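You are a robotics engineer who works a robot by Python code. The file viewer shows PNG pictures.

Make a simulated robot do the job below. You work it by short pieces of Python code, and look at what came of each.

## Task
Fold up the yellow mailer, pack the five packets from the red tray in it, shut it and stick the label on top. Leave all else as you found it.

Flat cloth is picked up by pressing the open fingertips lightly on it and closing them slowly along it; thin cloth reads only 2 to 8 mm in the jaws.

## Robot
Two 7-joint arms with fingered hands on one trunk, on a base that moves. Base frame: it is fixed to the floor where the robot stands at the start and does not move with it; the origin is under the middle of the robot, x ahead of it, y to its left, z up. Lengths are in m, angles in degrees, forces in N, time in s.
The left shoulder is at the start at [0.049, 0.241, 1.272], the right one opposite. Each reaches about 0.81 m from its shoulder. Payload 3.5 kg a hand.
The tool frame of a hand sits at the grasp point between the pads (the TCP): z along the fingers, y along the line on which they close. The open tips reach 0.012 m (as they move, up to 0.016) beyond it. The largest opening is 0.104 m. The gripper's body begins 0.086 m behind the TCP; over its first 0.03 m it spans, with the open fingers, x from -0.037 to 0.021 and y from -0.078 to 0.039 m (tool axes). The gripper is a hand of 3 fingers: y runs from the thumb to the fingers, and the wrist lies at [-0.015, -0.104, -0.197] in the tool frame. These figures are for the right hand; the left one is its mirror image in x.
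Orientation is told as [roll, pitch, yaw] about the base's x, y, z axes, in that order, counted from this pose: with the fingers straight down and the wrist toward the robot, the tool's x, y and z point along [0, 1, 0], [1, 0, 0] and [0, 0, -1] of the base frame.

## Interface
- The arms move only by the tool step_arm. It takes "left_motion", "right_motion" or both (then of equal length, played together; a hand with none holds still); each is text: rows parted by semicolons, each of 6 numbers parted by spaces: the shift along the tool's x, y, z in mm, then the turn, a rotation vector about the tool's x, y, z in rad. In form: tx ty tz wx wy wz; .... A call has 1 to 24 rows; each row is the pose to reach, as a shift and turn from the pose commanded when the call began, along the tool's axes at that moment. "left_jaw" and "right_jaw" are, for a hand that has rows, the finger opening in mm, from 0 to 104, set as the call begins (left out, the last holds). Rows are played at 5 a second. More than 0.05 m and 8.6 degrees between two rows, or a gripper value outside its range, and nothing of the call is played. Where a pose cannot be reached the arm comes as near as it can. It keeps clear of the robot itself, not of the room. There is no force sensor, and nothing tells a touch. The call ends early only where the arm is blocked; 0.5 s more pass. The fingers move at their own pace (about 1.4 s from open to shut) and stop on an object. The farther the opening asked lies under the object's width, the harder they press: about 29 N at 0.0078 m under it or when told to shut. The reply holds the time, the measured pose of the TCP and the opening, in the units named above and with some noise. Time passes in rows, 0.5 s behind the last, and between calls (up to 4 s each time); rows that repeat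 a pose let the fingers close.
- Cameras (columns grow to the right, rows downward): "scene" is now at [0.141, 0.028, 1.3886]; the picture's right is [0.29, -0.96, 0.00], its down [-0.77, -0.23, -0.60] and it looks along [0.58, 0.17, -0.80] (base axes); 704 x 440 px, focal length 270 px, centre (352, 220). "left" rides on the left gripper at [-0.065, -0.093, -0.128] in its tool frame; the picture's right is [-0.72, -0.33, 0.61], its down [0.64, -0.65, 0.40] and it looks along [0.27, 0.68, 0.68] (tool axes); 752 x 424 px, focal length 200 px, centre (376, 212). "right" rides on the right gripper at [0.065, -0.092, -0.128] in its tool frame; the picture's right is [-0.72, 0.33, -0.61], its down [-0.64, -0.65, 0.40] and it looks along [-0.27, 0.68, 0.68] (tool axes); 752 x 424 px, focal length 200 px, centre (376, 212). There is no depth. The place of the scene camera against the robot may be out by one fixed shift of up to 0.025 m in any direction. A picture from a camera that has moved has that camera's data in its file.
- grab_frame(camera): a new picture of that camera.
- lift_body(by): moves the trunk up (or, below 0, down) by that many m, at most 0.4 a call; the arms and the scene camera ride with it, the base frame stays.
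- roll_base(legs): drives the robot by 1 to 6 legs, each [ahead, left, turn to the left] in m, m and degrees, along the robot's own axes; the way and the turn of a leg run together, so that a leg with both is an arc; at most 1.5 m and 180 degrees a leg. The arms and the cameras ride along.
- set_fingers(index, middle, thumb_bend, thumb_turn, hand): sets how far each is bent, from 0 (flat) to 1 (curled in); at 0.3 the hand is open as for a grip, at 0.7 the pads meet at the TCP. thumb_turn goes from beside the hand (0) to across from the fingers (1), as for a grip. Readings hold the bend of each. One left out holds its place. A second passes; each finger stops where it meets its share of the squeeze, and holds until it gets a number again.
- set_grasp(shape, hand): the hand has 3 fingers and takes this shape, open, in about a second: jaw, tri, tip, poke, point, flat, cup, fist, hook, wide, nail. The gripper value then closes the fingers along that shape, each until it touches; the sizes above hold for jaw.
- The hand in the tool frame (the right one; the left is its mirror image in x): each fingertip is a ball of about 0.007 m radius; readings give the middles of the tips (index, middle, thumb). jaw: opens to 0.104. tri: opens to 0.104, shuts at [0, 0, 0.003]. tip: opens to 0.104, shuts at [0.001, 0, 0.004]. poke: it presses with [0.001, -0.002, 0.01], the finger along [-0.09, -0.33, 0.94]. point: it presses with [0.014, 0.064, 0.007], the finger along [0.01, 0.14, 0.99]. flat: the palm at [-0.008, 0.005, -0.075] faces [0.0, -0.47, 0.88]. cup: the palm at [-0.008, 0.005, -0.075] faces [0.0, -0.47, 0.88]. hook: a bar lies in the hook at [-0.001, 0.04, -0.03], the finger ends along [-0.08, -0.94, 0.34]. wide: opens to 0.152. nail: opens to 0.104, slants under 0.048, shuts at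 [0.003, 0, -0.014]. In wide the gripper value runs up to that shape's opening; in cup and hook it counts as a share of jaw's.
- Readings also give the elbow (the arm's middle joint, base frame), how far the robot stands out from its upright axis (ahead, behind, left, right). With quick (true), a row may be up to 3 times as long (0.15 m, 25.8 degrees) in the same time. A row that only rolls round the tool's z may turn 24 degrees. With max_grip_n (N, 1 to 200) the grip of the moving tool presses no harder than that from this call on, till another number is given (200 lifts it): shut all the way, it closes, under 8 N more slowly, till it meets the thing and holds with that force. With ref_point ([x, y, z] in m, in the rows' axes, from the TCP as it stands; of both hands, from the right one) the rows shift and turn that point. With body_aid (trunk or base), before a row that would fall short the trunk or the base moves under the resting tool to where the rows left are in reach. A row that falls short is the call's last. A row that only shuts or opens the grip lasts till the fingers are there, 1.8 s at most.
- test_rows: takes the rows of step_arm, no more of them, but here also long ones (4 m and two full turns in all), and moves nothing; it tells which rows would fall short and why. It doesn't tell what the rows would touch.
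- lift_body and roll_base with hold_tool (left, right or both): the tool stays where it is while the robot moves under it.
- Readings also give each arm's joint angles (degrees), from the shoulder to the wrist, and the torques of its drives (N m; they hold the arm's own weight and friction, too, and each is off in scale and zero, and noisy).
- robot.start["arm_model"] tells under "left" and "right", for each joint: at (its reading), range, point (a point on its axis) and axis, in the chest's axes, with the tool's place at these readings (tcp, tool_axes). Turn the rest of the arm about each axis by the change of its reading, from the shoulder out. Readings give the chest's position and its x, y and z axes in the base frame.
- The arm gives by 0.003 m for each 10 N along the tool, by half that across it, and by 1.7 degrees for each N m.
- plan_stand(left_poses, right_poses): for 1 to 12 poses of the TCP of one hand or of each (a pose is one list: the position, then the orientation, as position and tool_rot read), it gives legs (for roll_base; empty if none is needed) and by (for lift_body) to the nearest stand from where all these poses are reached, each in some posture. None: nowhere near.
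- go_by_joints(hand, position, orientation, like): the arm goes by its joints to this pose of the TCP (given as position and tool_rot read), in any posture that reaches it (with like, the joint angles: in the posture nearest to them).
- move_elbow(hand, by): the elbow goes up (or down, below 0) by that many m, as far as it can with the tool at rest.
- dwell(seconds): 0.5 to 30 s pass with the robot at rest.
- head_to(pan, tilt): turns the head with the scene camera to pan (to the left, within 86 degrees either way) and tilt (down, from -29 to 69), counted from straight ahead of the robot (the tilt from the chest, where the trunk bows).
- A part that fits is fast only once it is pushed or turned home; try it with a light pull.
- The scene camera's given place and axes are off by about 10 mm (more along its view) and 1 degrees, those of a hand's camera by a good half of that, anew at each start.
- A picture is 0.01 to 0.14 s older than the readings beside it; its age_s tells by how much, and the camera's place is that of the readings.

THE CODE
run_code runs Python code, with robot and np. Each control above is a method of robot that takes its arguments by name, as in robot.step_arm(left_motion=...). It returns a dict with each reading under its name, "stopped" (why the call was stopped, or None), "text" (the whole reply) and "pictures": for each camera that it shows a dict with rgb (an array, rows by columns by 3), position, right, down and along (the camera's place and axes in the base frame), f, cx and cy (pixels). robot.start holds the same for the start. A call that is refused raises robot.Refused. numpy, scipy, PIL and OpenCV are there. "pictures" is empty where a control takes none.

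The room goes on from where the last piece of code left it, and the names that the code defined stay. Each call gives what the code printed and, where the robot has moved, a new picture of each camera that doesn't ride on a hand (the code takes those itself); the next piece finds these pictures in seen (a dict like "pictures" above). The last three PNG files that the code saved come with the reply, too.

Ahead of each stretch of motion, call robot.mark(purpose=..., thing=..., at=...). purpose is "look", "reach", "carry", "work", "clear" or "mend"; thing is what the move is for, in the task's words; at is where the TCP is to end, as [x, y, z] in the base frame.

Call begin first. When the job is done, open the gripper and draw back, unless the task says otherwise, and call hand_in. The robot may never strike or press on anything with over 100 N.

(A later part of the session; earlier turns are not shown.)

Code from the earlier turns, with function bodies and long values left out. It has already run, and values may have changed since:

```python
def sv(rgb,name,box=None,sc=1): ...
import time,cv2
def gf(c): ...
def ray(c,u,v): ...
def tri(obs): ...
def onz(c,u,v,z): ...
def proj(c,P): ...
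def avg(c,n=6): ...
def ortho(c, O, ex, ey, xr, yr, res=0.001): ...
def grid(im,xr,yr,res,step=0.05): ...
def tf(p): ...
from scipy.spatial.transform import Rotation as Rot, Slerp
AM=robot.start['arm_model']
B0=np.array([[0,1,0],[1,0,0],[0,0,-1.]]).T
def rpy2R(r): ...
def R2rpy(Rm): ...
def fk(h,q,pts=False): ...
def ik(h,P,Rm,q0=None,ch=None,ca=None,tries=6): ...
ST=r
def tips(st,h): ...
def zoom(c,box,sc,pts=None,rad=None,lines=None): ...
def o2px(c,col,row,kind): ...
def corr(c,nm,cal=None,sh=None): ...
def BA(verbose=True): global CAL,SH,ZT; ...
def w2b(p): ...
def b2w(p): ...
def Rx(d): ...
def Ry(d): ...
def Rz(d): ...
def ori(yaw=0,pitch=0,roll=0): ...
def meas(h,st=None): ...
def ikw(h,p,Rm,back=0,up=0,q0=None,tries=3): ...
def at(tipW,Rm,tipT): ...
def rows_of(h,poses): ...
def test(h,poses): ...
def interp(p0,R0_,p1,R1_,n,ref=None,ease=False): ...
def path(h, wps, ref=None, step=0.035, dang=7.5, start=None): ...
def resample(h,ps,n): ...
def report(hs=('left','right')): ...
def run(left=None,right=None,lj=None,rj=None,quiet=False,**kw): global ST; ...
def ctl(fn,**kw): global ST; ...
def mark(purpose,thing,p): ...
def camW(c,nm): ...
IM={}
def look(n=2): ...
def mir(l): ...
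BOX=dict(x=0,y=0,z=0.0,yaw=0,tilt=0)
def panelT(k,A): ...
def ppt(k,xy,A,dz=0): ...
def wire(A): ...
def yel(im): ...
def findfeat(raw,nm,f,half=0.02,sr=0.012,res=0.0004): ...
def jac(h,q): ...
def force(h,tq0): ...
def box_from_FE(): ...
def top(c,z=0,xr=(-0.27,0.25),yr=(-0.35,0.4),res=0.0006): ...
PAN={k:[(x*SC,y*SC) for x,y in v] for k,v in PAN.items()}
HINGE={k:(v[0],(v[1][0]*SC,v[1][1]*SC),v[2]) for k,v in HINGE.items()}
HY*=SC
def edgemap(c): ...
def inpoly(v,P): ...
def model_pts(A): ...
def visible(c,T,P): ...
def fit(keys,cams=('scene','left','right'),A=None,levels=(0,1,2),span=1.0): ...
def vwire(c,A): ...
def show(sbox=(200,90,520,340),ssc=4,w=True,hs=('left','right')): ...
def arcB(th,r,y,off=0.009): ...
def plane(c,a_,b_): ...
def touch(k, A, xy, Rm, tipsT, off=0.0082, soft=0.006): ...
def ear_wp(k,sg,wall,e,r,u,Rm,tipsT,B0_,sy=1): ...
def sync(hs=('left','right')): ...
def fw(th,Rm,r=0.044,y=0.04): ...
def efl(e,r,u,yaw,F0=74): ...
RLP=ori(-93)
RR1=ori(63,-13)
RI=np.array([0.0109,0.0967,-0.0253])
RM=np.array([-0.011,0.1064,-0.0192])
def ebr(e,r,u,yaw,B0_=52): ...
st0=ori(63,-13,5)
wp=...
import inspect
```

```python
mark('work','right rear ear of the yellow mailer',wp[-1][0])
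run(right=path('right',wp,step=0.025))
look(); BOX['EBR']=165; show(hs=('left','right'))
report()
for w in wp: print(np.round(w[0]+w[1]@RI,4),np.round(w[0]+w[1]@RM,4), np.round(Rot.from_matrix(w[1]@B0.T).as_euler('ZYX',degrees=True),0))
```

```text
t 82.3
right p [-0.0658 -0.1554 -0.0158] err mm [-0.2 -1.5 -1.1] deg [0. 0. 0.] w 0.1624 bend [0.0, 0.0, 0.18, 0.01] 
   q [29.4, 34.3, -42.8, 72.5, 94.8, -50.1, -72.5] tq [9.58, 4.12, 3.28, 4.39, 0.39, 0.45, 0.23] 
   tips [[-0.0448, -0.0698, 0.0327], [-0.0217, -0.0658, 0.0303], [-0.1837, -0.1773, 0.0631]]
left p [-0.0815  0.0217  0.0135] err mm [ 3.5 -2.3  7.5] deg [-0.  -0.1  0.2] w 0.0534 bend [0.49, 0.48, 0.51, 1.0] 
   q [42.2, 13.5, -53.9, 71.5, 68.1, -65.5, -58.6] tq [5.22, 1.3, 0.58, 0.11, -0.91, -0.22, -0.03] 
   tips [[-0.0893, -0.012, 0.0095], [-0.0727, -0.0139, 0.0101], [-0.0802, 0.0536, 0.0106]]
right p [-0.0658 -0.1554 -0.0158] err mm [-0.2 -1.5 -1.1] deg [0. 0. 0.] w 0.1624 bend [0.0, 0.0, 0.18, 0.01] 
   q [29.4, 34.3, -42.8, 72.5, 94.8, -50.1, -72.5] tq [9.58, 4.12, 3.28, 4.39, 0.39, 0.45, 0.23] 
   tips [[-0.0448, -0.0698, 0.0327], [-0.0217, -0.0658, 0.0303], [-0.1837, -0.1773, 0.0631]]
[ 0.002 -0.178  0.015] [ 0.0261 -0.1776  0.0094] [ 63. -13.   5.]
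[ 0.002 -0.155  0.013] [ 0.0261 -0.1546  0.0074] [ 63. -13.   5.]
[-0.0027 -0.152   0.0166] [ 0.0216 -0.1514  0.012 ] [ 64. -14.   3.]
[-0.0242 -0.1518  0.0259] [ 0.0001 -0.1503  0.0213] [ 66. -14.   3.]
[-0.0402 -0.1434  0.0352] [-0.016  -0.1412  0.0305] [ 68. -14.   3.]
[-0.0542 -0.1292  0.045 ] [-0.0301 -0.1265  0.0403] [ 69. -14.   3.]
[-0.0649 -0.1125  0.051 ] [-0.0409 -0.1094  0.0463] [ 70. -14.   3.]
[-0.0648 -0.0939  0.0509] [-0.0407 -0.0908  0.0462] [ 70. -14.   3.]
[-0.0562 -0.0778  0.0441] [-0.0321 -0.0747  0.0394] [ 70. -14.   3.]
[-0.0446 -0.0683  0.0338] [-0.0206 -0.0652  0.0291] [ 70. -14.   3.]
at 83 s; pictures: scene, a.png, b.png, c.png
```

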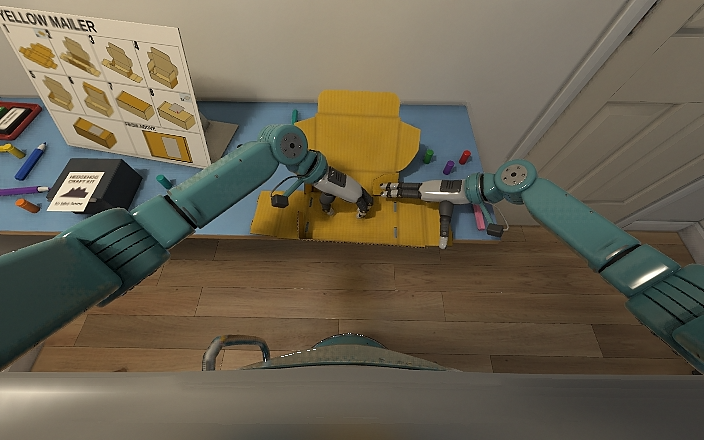

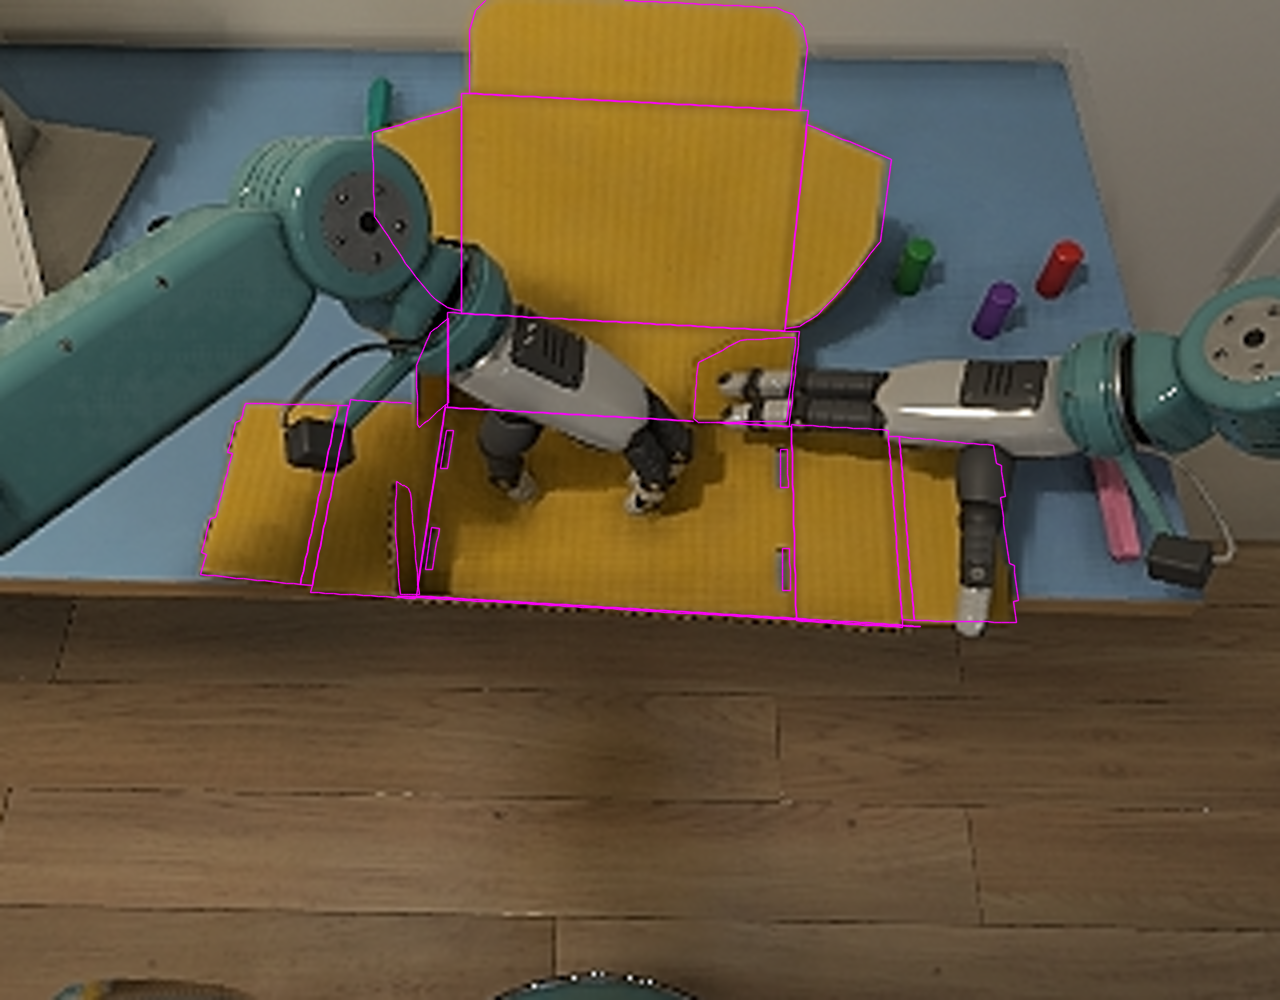

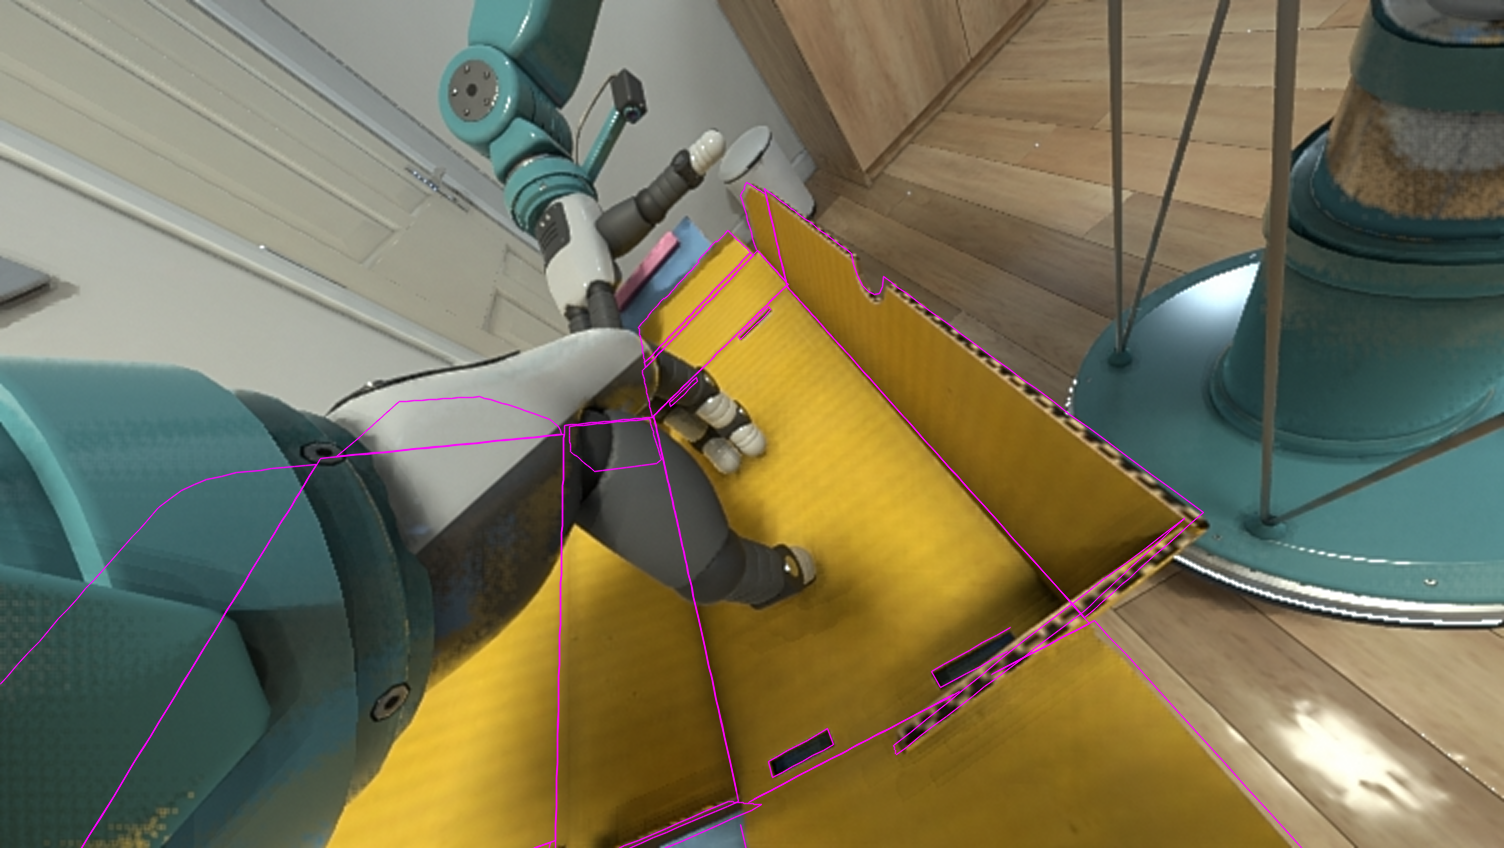

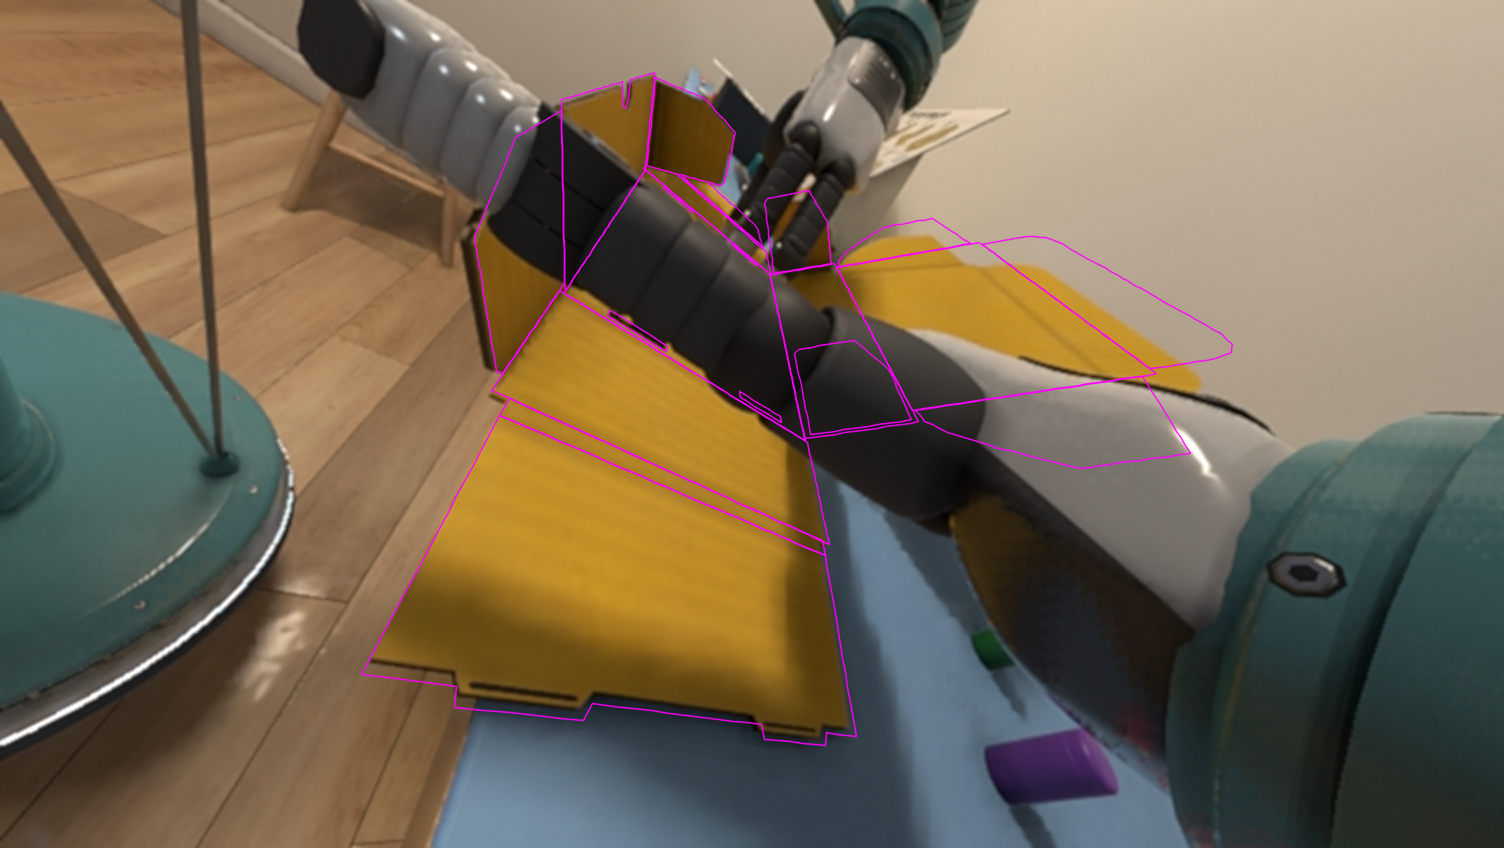

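```python
fit(['B','lid'],span=1.5)
print([ (k,BOX[k]) for k in ('B','lid')])
# ear angle from the finger tips
tp=b2w(tips(ST,'right'))
for e in range(140,181,5):
    Rp,t=panelT('EBR',{**BOX,'EBR':e}); print(e,[round(float((Rp.T@(p-t))[2]),4) for p in tp[:2]])
sv(zoom(IM['scene'],(350,150,450,230),10),'a.png'); sv(zoom(IM['right'],(0,0,752,424),2,lines=vwire(IM['right'],BOX)),'b.png')
```

```text
{'x': -0.087, 'y': 0.0025, 'z': 0.0, 'yaw': -3.1, 'tilt': 0.0, 'B': 43.25, 'lid': 0.0, 'DL': 11.0, 'DR': -1.5, 'EBL': 83.0, 'EBR': 165.0, 'F': 66.0, 'EFL': 81.0, 'EFR': 0.0}
[('B', 43.25), ('lid', 0.0)]
140 [-0.0054, 0.0113]
145 [-0.0097, 0.0076]
150 [-0.0139, 0.0038]
155 [-0.0181, -0.0]
160 [-0.022, -0.0038]
165 [-0.0258, -0.0076]
170 [-0.0294, -0.0114]
175 [-0.0328, -0.015]
180 [-0.036, -0.0185]
at 83 s; pictures: a.png, b.png
```

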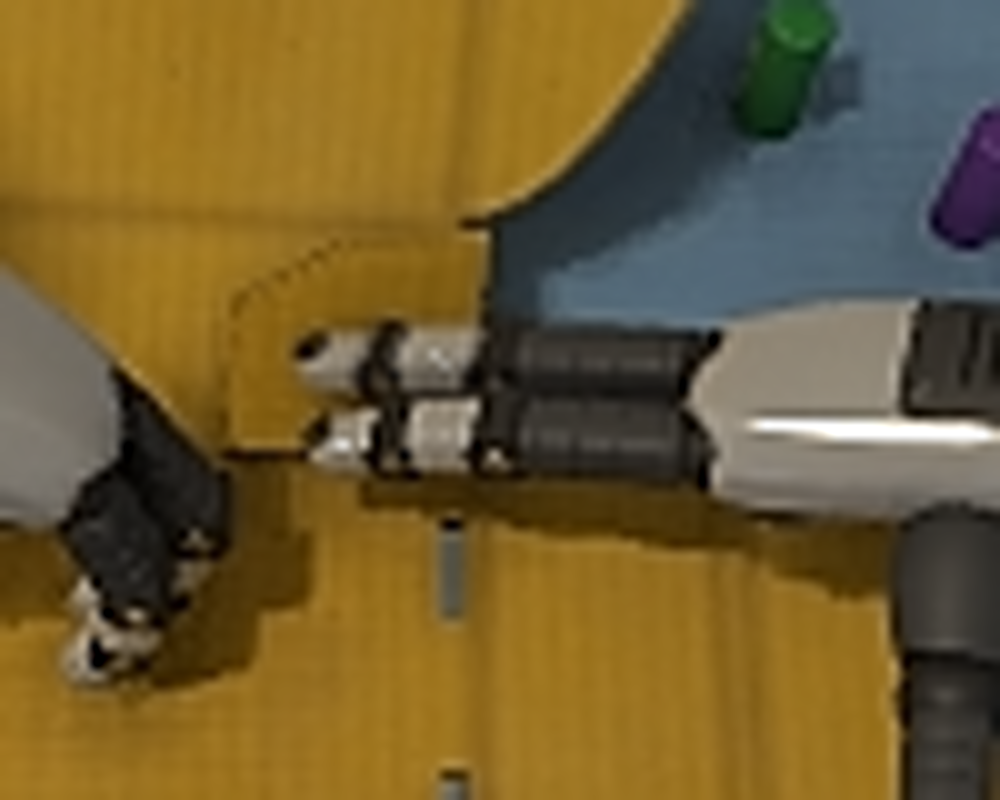

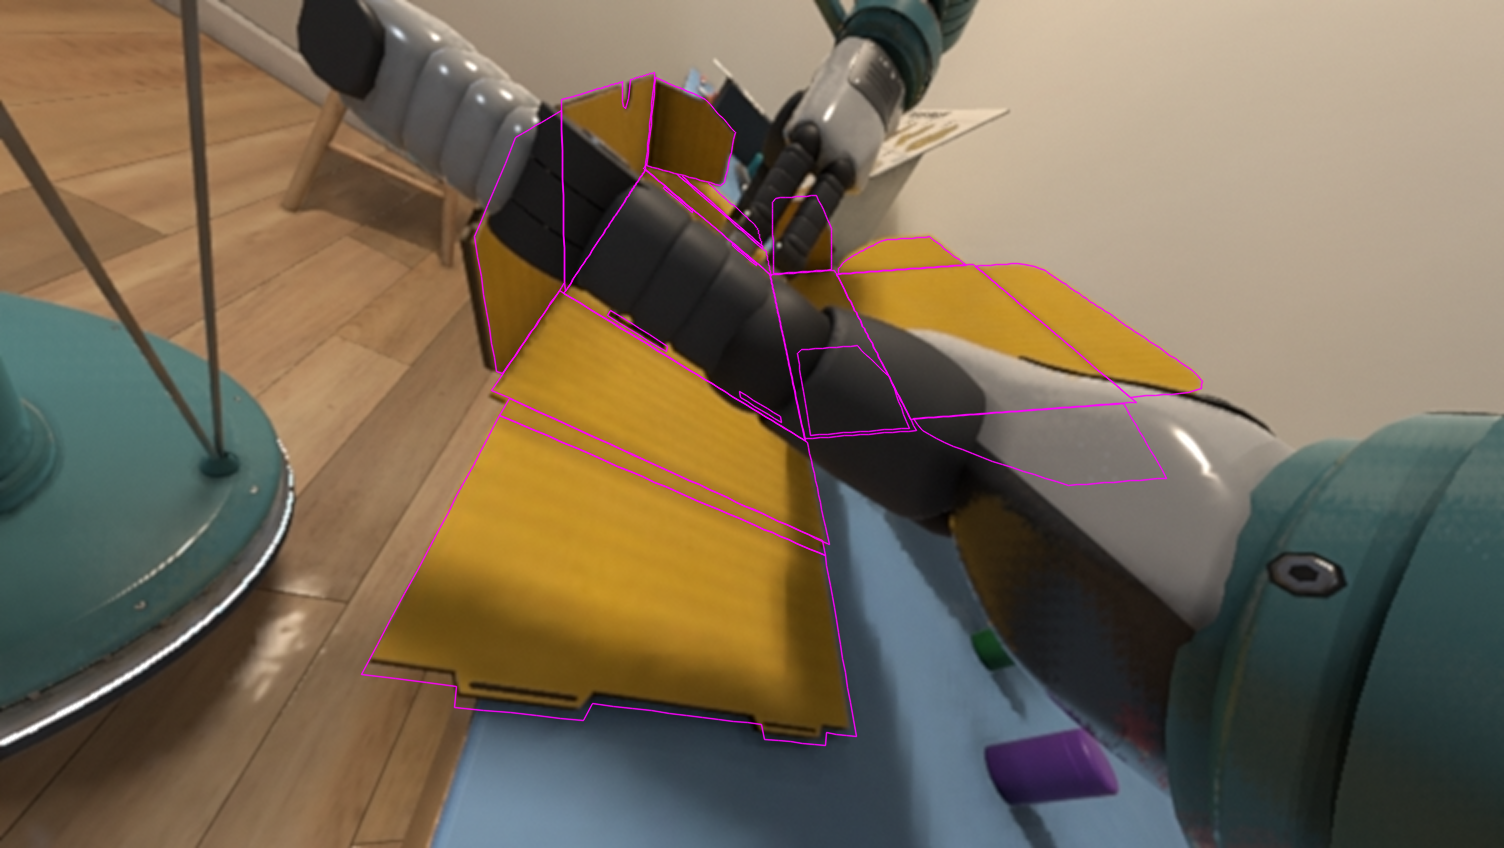

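```python
def efr(e,r,u,yaw,F0=70): return ear_wp('EFR',-1,'F',e,r,u,ori(yaw,-15),[RI,RM],F0,-1)
ret=[ebr(140,0.04,0.03,70,49),ebr(110,0.044,0.03,70,46),ebr(80,0.05,0.03,70,44)]
Rq=ori(74,-15)
via=[(at((-0.105,-0.172,0.05),Rq,RI),Rq),(at((-0.175,-0.192,0.04),ori(78,-15),RI),ori(78,-15))]
a0=efr(-22,0.066,0.028,80,60)
sw=[efr(-18,0.046,0.028,80,62),efr(0,0.044,0.028,80,66),efr(25,0.044,0.028,83,69),efr(50,0.044,0.028,87),efr(75,0.044,0.028,92),efr(100,0.044,0.028,97),efr(125,0.044,0.028,102),efr(148,0.044,0.028,105),efr(167,0.044,0.028,107)]
wpF=ret+via+[a0]+sw
q=None
for w in wpF:
    e,q=ikw('right',w[0],w[1],q0=q)
    print(np.round(w[0]+w[1]@RI,3),np.round(w[0]+w[1]@RM,3),'thumb',np.round(w[0]+w[1]@np.array([0.108,-0.039,-0.086]),3),round(e,1),q.round(0))
print('ear edge',ppt('EFR',(-0.07,-0.165),BOX).round(3),ppt('EFR',(-0.104,-0.165),BOX).round(3),ppt('EFR',(-0.117,-0.14),BOX).round(3))
print(AM['right']['range'])
```

```text
[-0.051 -0.083  0.049] [-0.027 -0.08   0.044] thumb [-0.189 -0.19   0.08 ] 0.0 [ 28.  38. -42.  77.  95. -51. -70.]
[-0.058 -0.101  0.057] [-0.034 -0.098  0.052] thumb [-0.197 -0.208  0.088] 0.0 [ 27.  41. -40.  80.  97. -51. -71.]
[-0.055 -0.123  0.057] [-0.031 -0.12   0.053] thumb [-0.194 -0.23   0.088] 0.0 [ 27.  42. -39.  77. 100. -54. -74.]
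[-0.105 -0.172  0.05 ] [-0.081 -0.168  0.047] thumb [-0.239 -0.286  0.074] 0.0 [ 17.  49. -33.  80. 107. -55. -87.]
[-0.175 -0.192  0.04 ] [-0.151 -0.186  0.037] thumb [-0.3   -0.315  0.064] 0.0 [  5.  55. -29.  86. 112. -54. -95.]
[-0.223 -0.16   0.013] [-0.2   -0.153  0.01 ] thumb [-0.344 -0.288  0.037] 0.0 [ -1.  54. -31.  91. 110. -49. -97.]
[-0.213 -0.144  0.019] [-0.189 -0.137  0.016] thumb [-0.334 -0.272  0.043] 0.0 [  2.  53. -33.  93. 107. -48. -93.]
[-0.199 -0.148  0.027] [-0.176 -0.141  0.023] thumb [-0.32  -0.276  0.05 ] 0.0 [  4.  53. -33.  92. 107. -50. -92.]
[-0.179 -0.15   0.033] [-0.156 -0.142  0.03 ] thumb [-0.293 -0.284  0.057] 0.0 [ 11.  50. -34.  87. 107. -56. -92.]
[-0.161 -0.144  0.038] [-0.139 -0.134  0.035] thumb [-0.266 -0.285  0.062] 0.0 [ 18.  47. -36.  81. 105. -62. -94.]
[-0.149 -0.131  0.042] [-0.127 -0.119  0.039] thumb [-0.24  -0.281  0.066] 0.0 [ 25.  43. -39.  75. 104. -68. -95.]
[-0.142 -0.114  0.045] [-0.122 -0.1    0.042] thumb [-0.221 -0.271  0.069] 0.0 [ 30.  38. -42.  70. 102. -72. -97.]
[-0.142 -0.093  0.045] [-0.123 -0.078  0.042] thumb [-0.207 -0.257  0.069] 0.0 [ 35.  34. -44.  66. 100. -75. -99.]
[-0.147 -0.073  0.04 ] [-0.128 -0.057  0.037] thumb [-0.203 -0.24   0.064] 0.0 [  36.   31.  -46.   63.   99.  -76. -100.]
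[-0.154 -0.061  0.035] [-0.136 -0.044  0.031] thumb [-0.204 -0.23   0.058] 0.0 [  37.   29.  -47.   62.   98.  -76. -101.]
ear edge [-0.162 -0.159  0.006] [-0.176 -0.158  0.037] [-0.18  -0.133  0.049]
[[-66.0, 170.0], [-23.0, 147.0], [-147.0, 147.0], [2.0, 144.0], [-164.0, 164.0], [-115.0, 115.0], [-172.0, 172.0]]
at 83 s; pictures: none, as the robot has not moved
```

```python
via=[(at((-0.11,-0.175,0.05),Rq,RI),Rq),(at((-0.195,-0.19,0.032),ori(78,-15),RI),ori(78,-15))]
mark('reach','right front ear of the yellow mailer',a0[0])
run(right=path('right',[w+(0.03,) for w in ret]+[w+(0.04,) for w in via]+[a0],step=0.03),quiet=True)
mark('work','right front ear of the yellow mailer',sw[-1][0])
run(right=path('right',sw,step=0.025))
look(); BOX['EBR']=82; BOX['EFR']=165; fit(['B','F','EBR','x','y','yaw']); show()
```

```text
t 88.1
right p [-0.1171 -0.1418 -0.0142] err mm [ 1.  -0.8  0.7] deg [0.3 0.1 0. ] w 0.1628 bend [0.0, 0.0, 0.17, 0.02] 
   q [36.8, 28.3, -46.4, 61.2, 97.9, -77.0, -101.3] tq [10.15, 2.72, 2.73, 4.3, 0.58, -0.1, 0.16] 
   tips [[-0.1536, -0.0617, 0.0356], [-0.1336, -0.0456, 0.0327], [-0.2023, -0.2318, 0.058]]
{'x': -0.087, 'y': 0.0035, 'z': 0.0, 'yaw': -3.8, 'tilt': 0.0, 'B': 46.25, 'lid': 0.0, 'DL': 11.0, 'DR': -1.5, 'EBL': 83.0, 'EBR': 87.25, 'F': 64.5, 'EFL': 81.0, 'EFR': 165.0}
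at 88 s; pictures: scene, a.png, b.png, c.png
```

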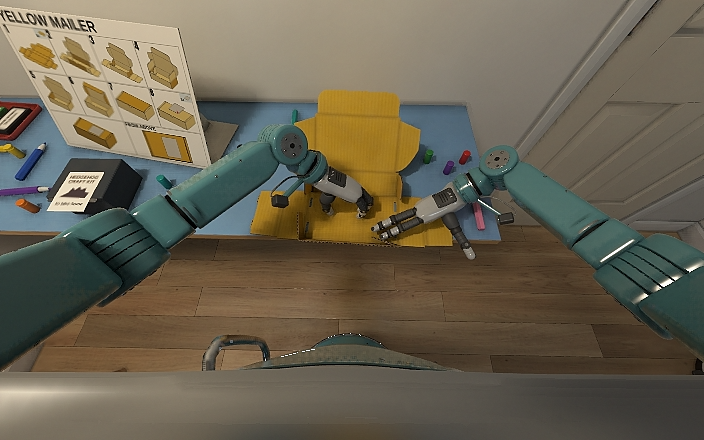

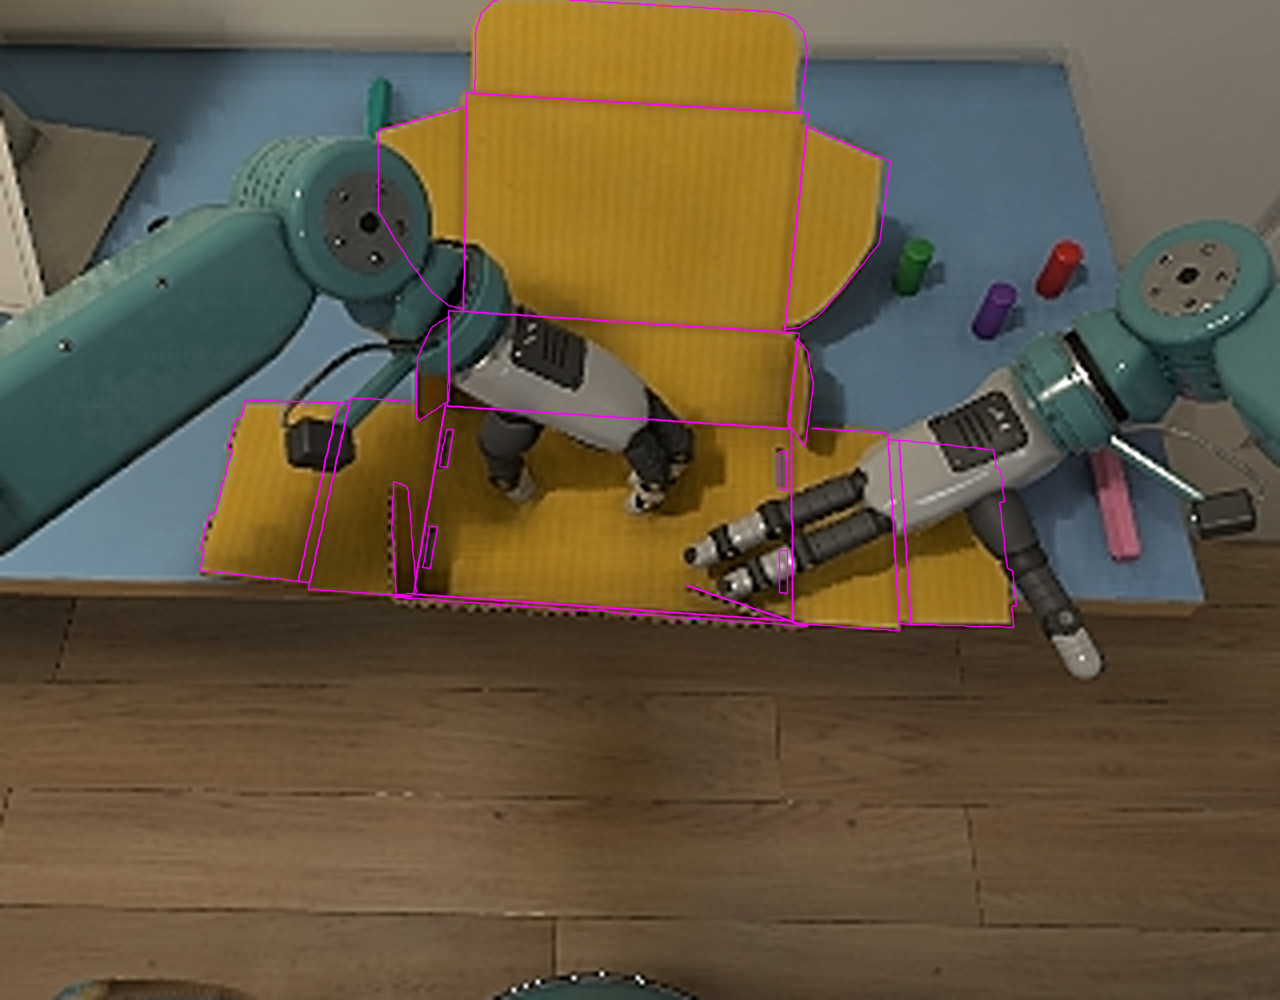

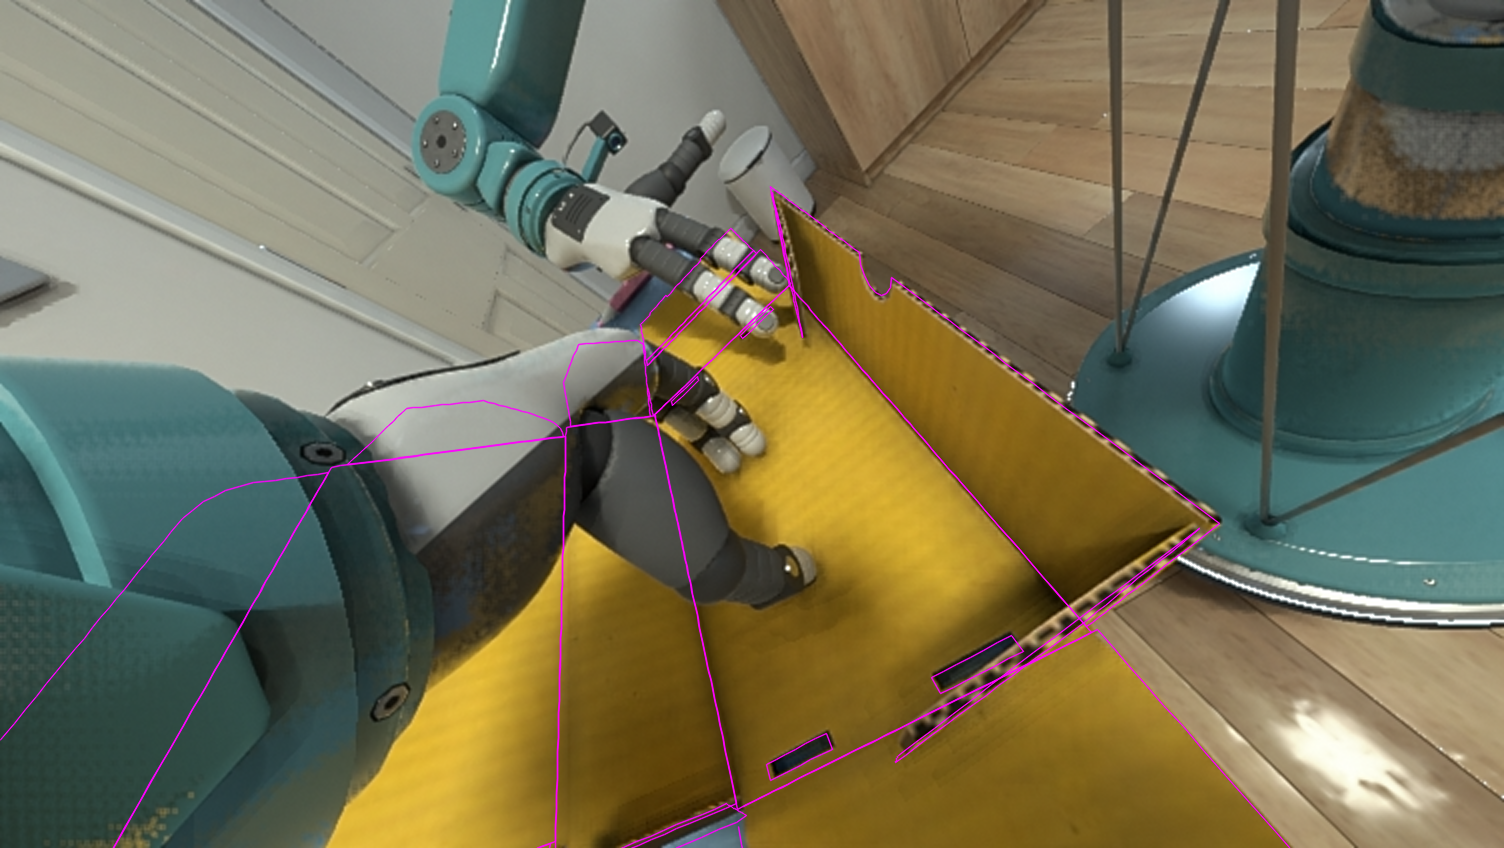

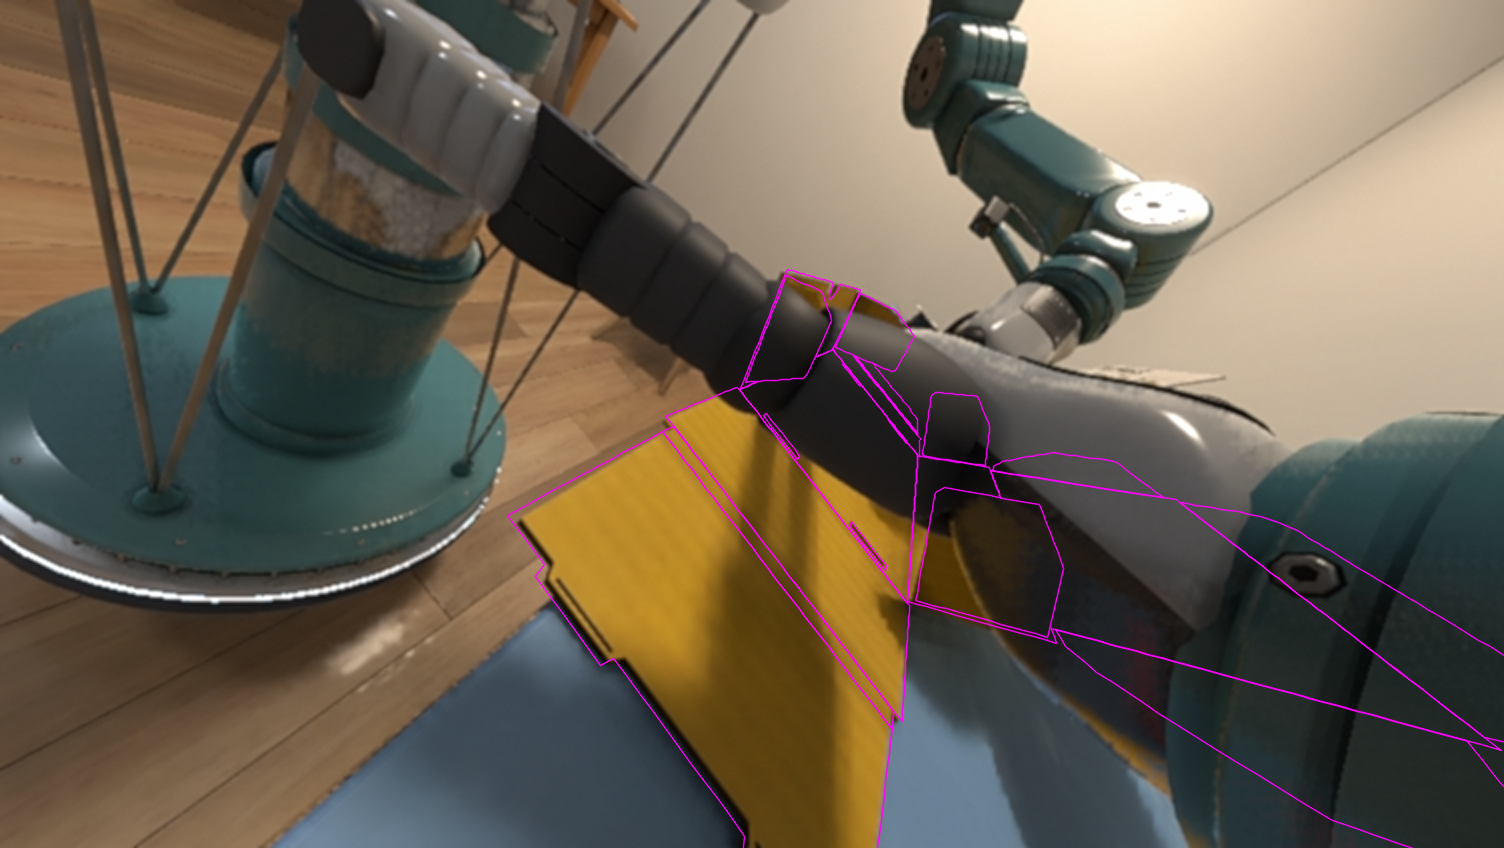

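```python
BOX.update(x=-0.087,y=0.003,yaw=-3.3,B=45)
def toolview(c,h,x0=0.0,yr=(-0.12,0.12),zr=(-0.16,0.03),res=0.0003):
    p,Rm=meas(h)
    im=ortho(c,p+Rm[:,0]*x0,-Rm[:,2],-Rm[:,1],(-zr[1],-zr[0]),(-yr[1],-yr[0]),res)
    im=np.ascontiguousarray(im)
    for y in np.arange(np.ceil(yr[0]/0.02)*0.02,yr[1],0.02):
        u=int((y-yr[0])/res);cv2.line(im,(u,0),(u,im.shape[0]),(255,255,255),1);cv2.putText(im,'%.2f'%y,(u+2,12),0,0.4,(255,0,0),1)
    for z in np.arange(np.ceil(zr[0]/0.02)*0.02,zr[1],0.02):
        v=int((z-zr[0])/res);cv2.line(im,(0,v),(im.shape[1],v),(255,255,255),1);cv2.putText(im,'%.2f'%z,(2,v-2),0,0.4,(255,0,0),1)
    for t in ST[h+'_fingertips']: cv2.circle(im,(int((t[1]-yr[0])/res),int((t[2]-zr[0])/res)),int(0.007/res),(0,255,0),1)
    return im
print(ST['left_fingertips'],ST['left_bend'])
S=camW(avg('scene',8),'scene')
a=toolview(S,'left',-0.006);b=toolview(IM['left'],'left',-0.006)
sv(np.hstack([np.clip(a*1.6,0,255),np.clip(b*1.3,0,255)]),'a.png')
sv(top(IM['right'],-0.001,xr=(-0.2,-0.06),yr=(-0.28,-0.08),res=0.0002),'b.png')
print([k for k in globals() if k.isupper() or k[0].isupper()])
```

```text
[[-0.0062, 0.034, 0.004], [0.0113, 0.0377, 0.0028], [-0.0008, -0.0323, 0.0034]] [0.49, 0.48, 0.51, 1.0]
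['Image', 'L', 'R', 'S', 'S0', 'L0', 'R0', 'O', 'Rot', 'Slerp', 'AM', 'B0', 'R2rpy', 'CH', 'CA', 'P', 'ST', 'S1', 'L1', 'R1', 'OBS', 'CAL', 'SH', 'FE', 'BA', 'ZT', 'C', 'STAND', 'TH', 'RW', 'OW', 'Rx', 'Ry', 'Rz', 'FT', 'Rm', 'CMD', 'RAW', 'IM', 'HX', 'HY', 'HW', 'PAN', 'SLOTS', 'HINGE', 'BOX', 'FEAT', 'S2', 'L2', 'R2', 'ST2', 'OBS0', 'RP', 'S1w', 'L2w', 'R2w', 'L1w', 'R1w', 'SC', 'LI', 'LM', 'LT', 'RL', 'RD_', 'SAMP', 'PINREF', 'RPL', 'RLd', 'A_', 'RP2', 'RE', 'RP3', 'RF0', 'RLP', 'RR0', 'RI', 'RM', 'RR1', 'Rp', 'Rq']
at 88 s; pictures: a.png, b.png
```

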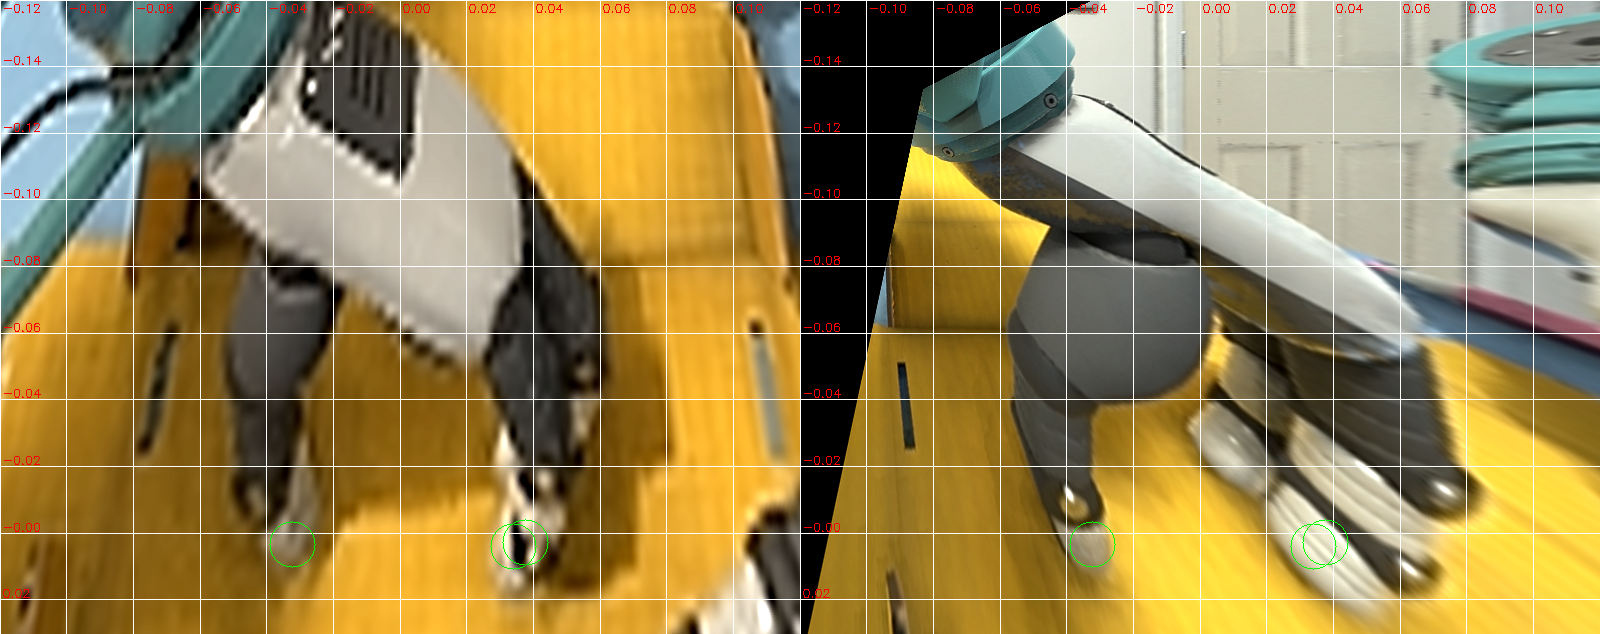

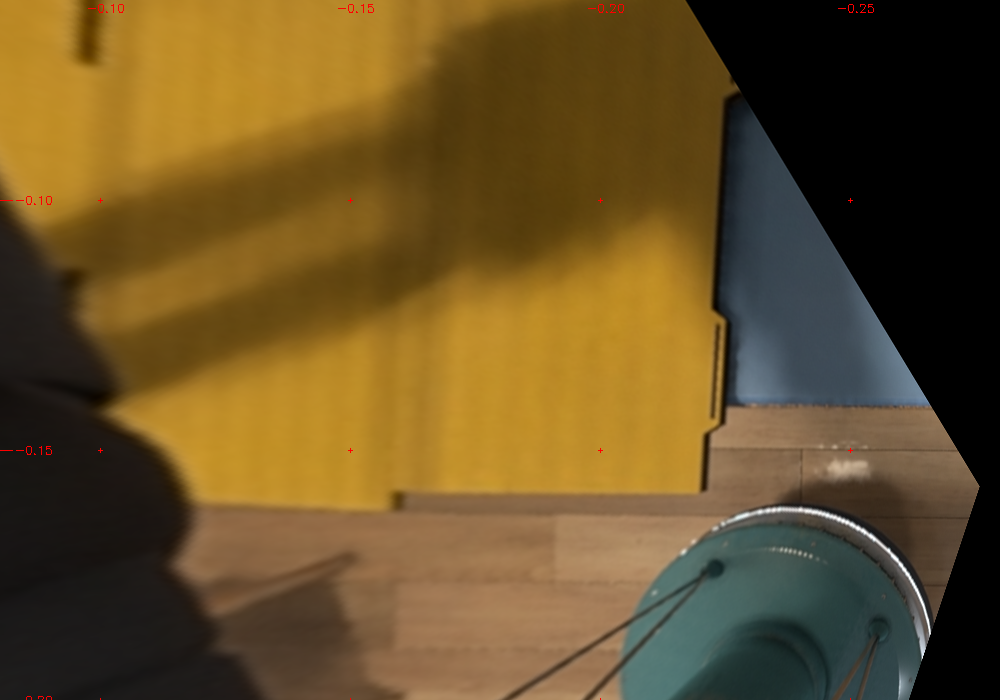

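```python
CAMT={'right':np.array([0.065,-0.092,-0.128]),'left':np.array([-0.065,-0.093,-0.128])}
WRT={'right':np.array([-0.015,-0.104,-0.197]),'left':np.array([0.015,-0.104,-0.197])}
def side(phi,xl,r,Rm,k='OR',tip=None,off=0.0085):
    tip=RM if tip is None else tip
    return (at(ppt(k,(xl,(-1 if k=='OR' else 1)*(HY+r)),{**BOX,k:phi},-off),Rm,tip),Rm)
def chk(h,wps,pts,q=None):
    for w in wps:
        e,q=ikw(h,w[0],w[1],q0=q)
        print(*[n+str(np.round(w[0]+w[1]@np.array(t),3)) for n,t in pts.items()],round(e,1),q.round(0))
ret=[efr(140,0.044,0.028,103,66),efr(110,0.046,0.028,96,66),efr(80,0.05,0.028,88,66)]
Ra=ori(72,-22,-4);Rb=ori(60,-27,-8)
app=[(at((-0.165,-0.185,0.036),Ra,RM),Ra),(at((-0.182,-0.212,0.004),Rb,RM),Rb),(at((-0.172,-0.213,-0.016),Rb,RM),Rb),(at((-0.1505,-0.206,-0.016),Rb,RM),Rb)]
up=[(at((-0.150,-0.205,-0.002),Rb,RM),Rb),side(12,-0.047,0.102,Rb),side(28,-0.044,0.102,ori(66,-25,-8)),side(45,-0.034,0.1,ori(73,-22,-6)),side(63,-0.022,0.1,ori(79,-19,-3)),side(82,-0.015,0.1,ori(83,-16,0)),side(101,-0.015,0.1,ori(85,-14,0))]
chk('right',ret+app+up,dict(M=RM,I=RI,cam=CAMT['right'],wr=WRT['right']))
```

```text
M[-0.13  -0.062  0.04 ] I[-0.149 -0.078  0.043] cam[-0.155 -0.294  0.094] wr[-0.07  -0.304  0.157] 0.0 [ 34.  33. -44.  67.  99. -75. -98.]
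M[-0.123 -0.09   0.045] I[-0.144 -0.103  0.049] cam[-0.175 -0.317  0.099] wr[-0.093 -0.337  0.162] 0.0 [ 29.  39. -41.  73. 101. -70. -94.]
M[-0.123 -0.116  0.044] I[-0.145 -0.127  0.047] cam[-0.207 -0.333  0.098] wr[-0.128 -0.366  0.161] 0.0 [ 22.  44. -37.  80. 103. -64. -91.]
M[-0.165 -0.185  0.036] I[-0.189 -0.188  0.037] cam[-0.313 -0.371  0.057] wr[-0.254 -0.431  0.122] 0.0 [  -7.   53.  -23.   88.  124.  -46. -108.]
M[-0.182 -0.212  0.004] I[-0.207 -0.209  0.002] cam[-0.371 -0.358  0.001] wr[-0.334 -0.433  0.066] 0.0 [ -21.   42.  -11.   83.  133.  -42. -127.]
M[-0.172 -0.213 -0.016] I[-0.197 -0.21  -0.018] cam[-0.361 -0.359 -0.019] wr[-0.324 -0.434  0.046] 0.0 [ -16.   40.  -13.   76.  132.  -45. -129.]
M[-0.15  -0.206 -0.016] I[-0.175 -0.203 -0.018] cam[-0.339 -0.352 -0.019] wr[-0.302 -0.427  0.046] 0.0 [ -12.   39.  -15.   75.  131.  -44. -126.]
M[-0.15  -0.205 -0.002] I[-0.175 -0.202 -0.004] cam[-0.339 -0.351 -0.005] wr[-0.302 -0.426  0.06 ] 0.0 [ -13.   41.  -15.   79.  131.  -42. -124.]
M[-0.146 -0.202  0.013] I[-0.17  -0.2    0.011] cam[-0.335 -0.348  0.009] wr[-0.298 -0.424  0.075] 0.0 [ -14.   43.  -15.   83.  130.  -40. -121.]
M[-0.142 -0.195  0.04 ] I[-0.167 -0.195  0.039] cam[-0.315 -0.36   0.045] wr[-0.269 -0.429  0.112] 0.0 [ -11.   50.  -18.   88.  128.  -40. -114.]
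M[-0.132 -0.178  0.065] I[-0.156 -0.182  0.065] cam[-0.279 -0.365  0.083] wr[-0.222 -0.424  0.15 ] 0.0 [  -1.   55.  -25.   91.  121.  -45. -102.]
M[-0.118 -0.155  0.085] I[-0.142 -0.162  0.087] cam[-0.241 -0.357  0.12 ] wr[-0.172 -0.406  0.185] 0.0 [ 11.  55. -31.  91. 114. -53. -91.]
M[-0.109 -0.125  0.098] I[-0.132 -0.133  0.101] cam[-0.212 -0.335  0.148] wr[-0.136 -0.375  0.211] 0.0 [ 21.  52. -37.  91. 107. -58. -81.]
M[-0.108 -0.092  0.1  ] I[-0.13  -0.101  0.103] cam[-0.202 -0.303  0.157] wr[-0.125 -0.339  0.221] 0.0 [ 25.  49. -40.  93. 101. -59. -75.]
at 88 s; pictures: none, as the robot has not moved
```

```python
mark('reach','right side wall of the yellow mailer',app[-1][0])
run(right=path('right',[w+(0.03,) for w in ret]+[app[0]+(0.04,),app[1]+(0.03,),app[2]+(0.025,),app[3]+(0.015,)]))
look(); BOX['EFR']=84; BOX['F']=66; show()
sv(zoom(IM['scene'],(400,200,480,280),10,pts=b2w(tips(ST,'right'))[:2],rad=0.007),'a.png')
```

```text
t 91.1
right p [-0.2009 -0.2762 -0.0817] err mm [-0.5 -0.3  0.9] deg [0.1 0.  0.1] w 0.1627 bend [0.0, 0.0, 0.17, 0.02] 
   q [-12.1, 37.7, -12.6, 74.8, 127.6, -45.6, -124.6] tq [2.01, 6.35, 2.29, 4.42, 0.54, -0.28, 0.2] 
   tips [[-0.176, -0.2035, -0.0184], [-0.1509, -0.2059, -0.0154], [-0.3375, -0.2756, -0.0375]]
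at 91 s; pictures: scene, b.png, c.png, a.png
```

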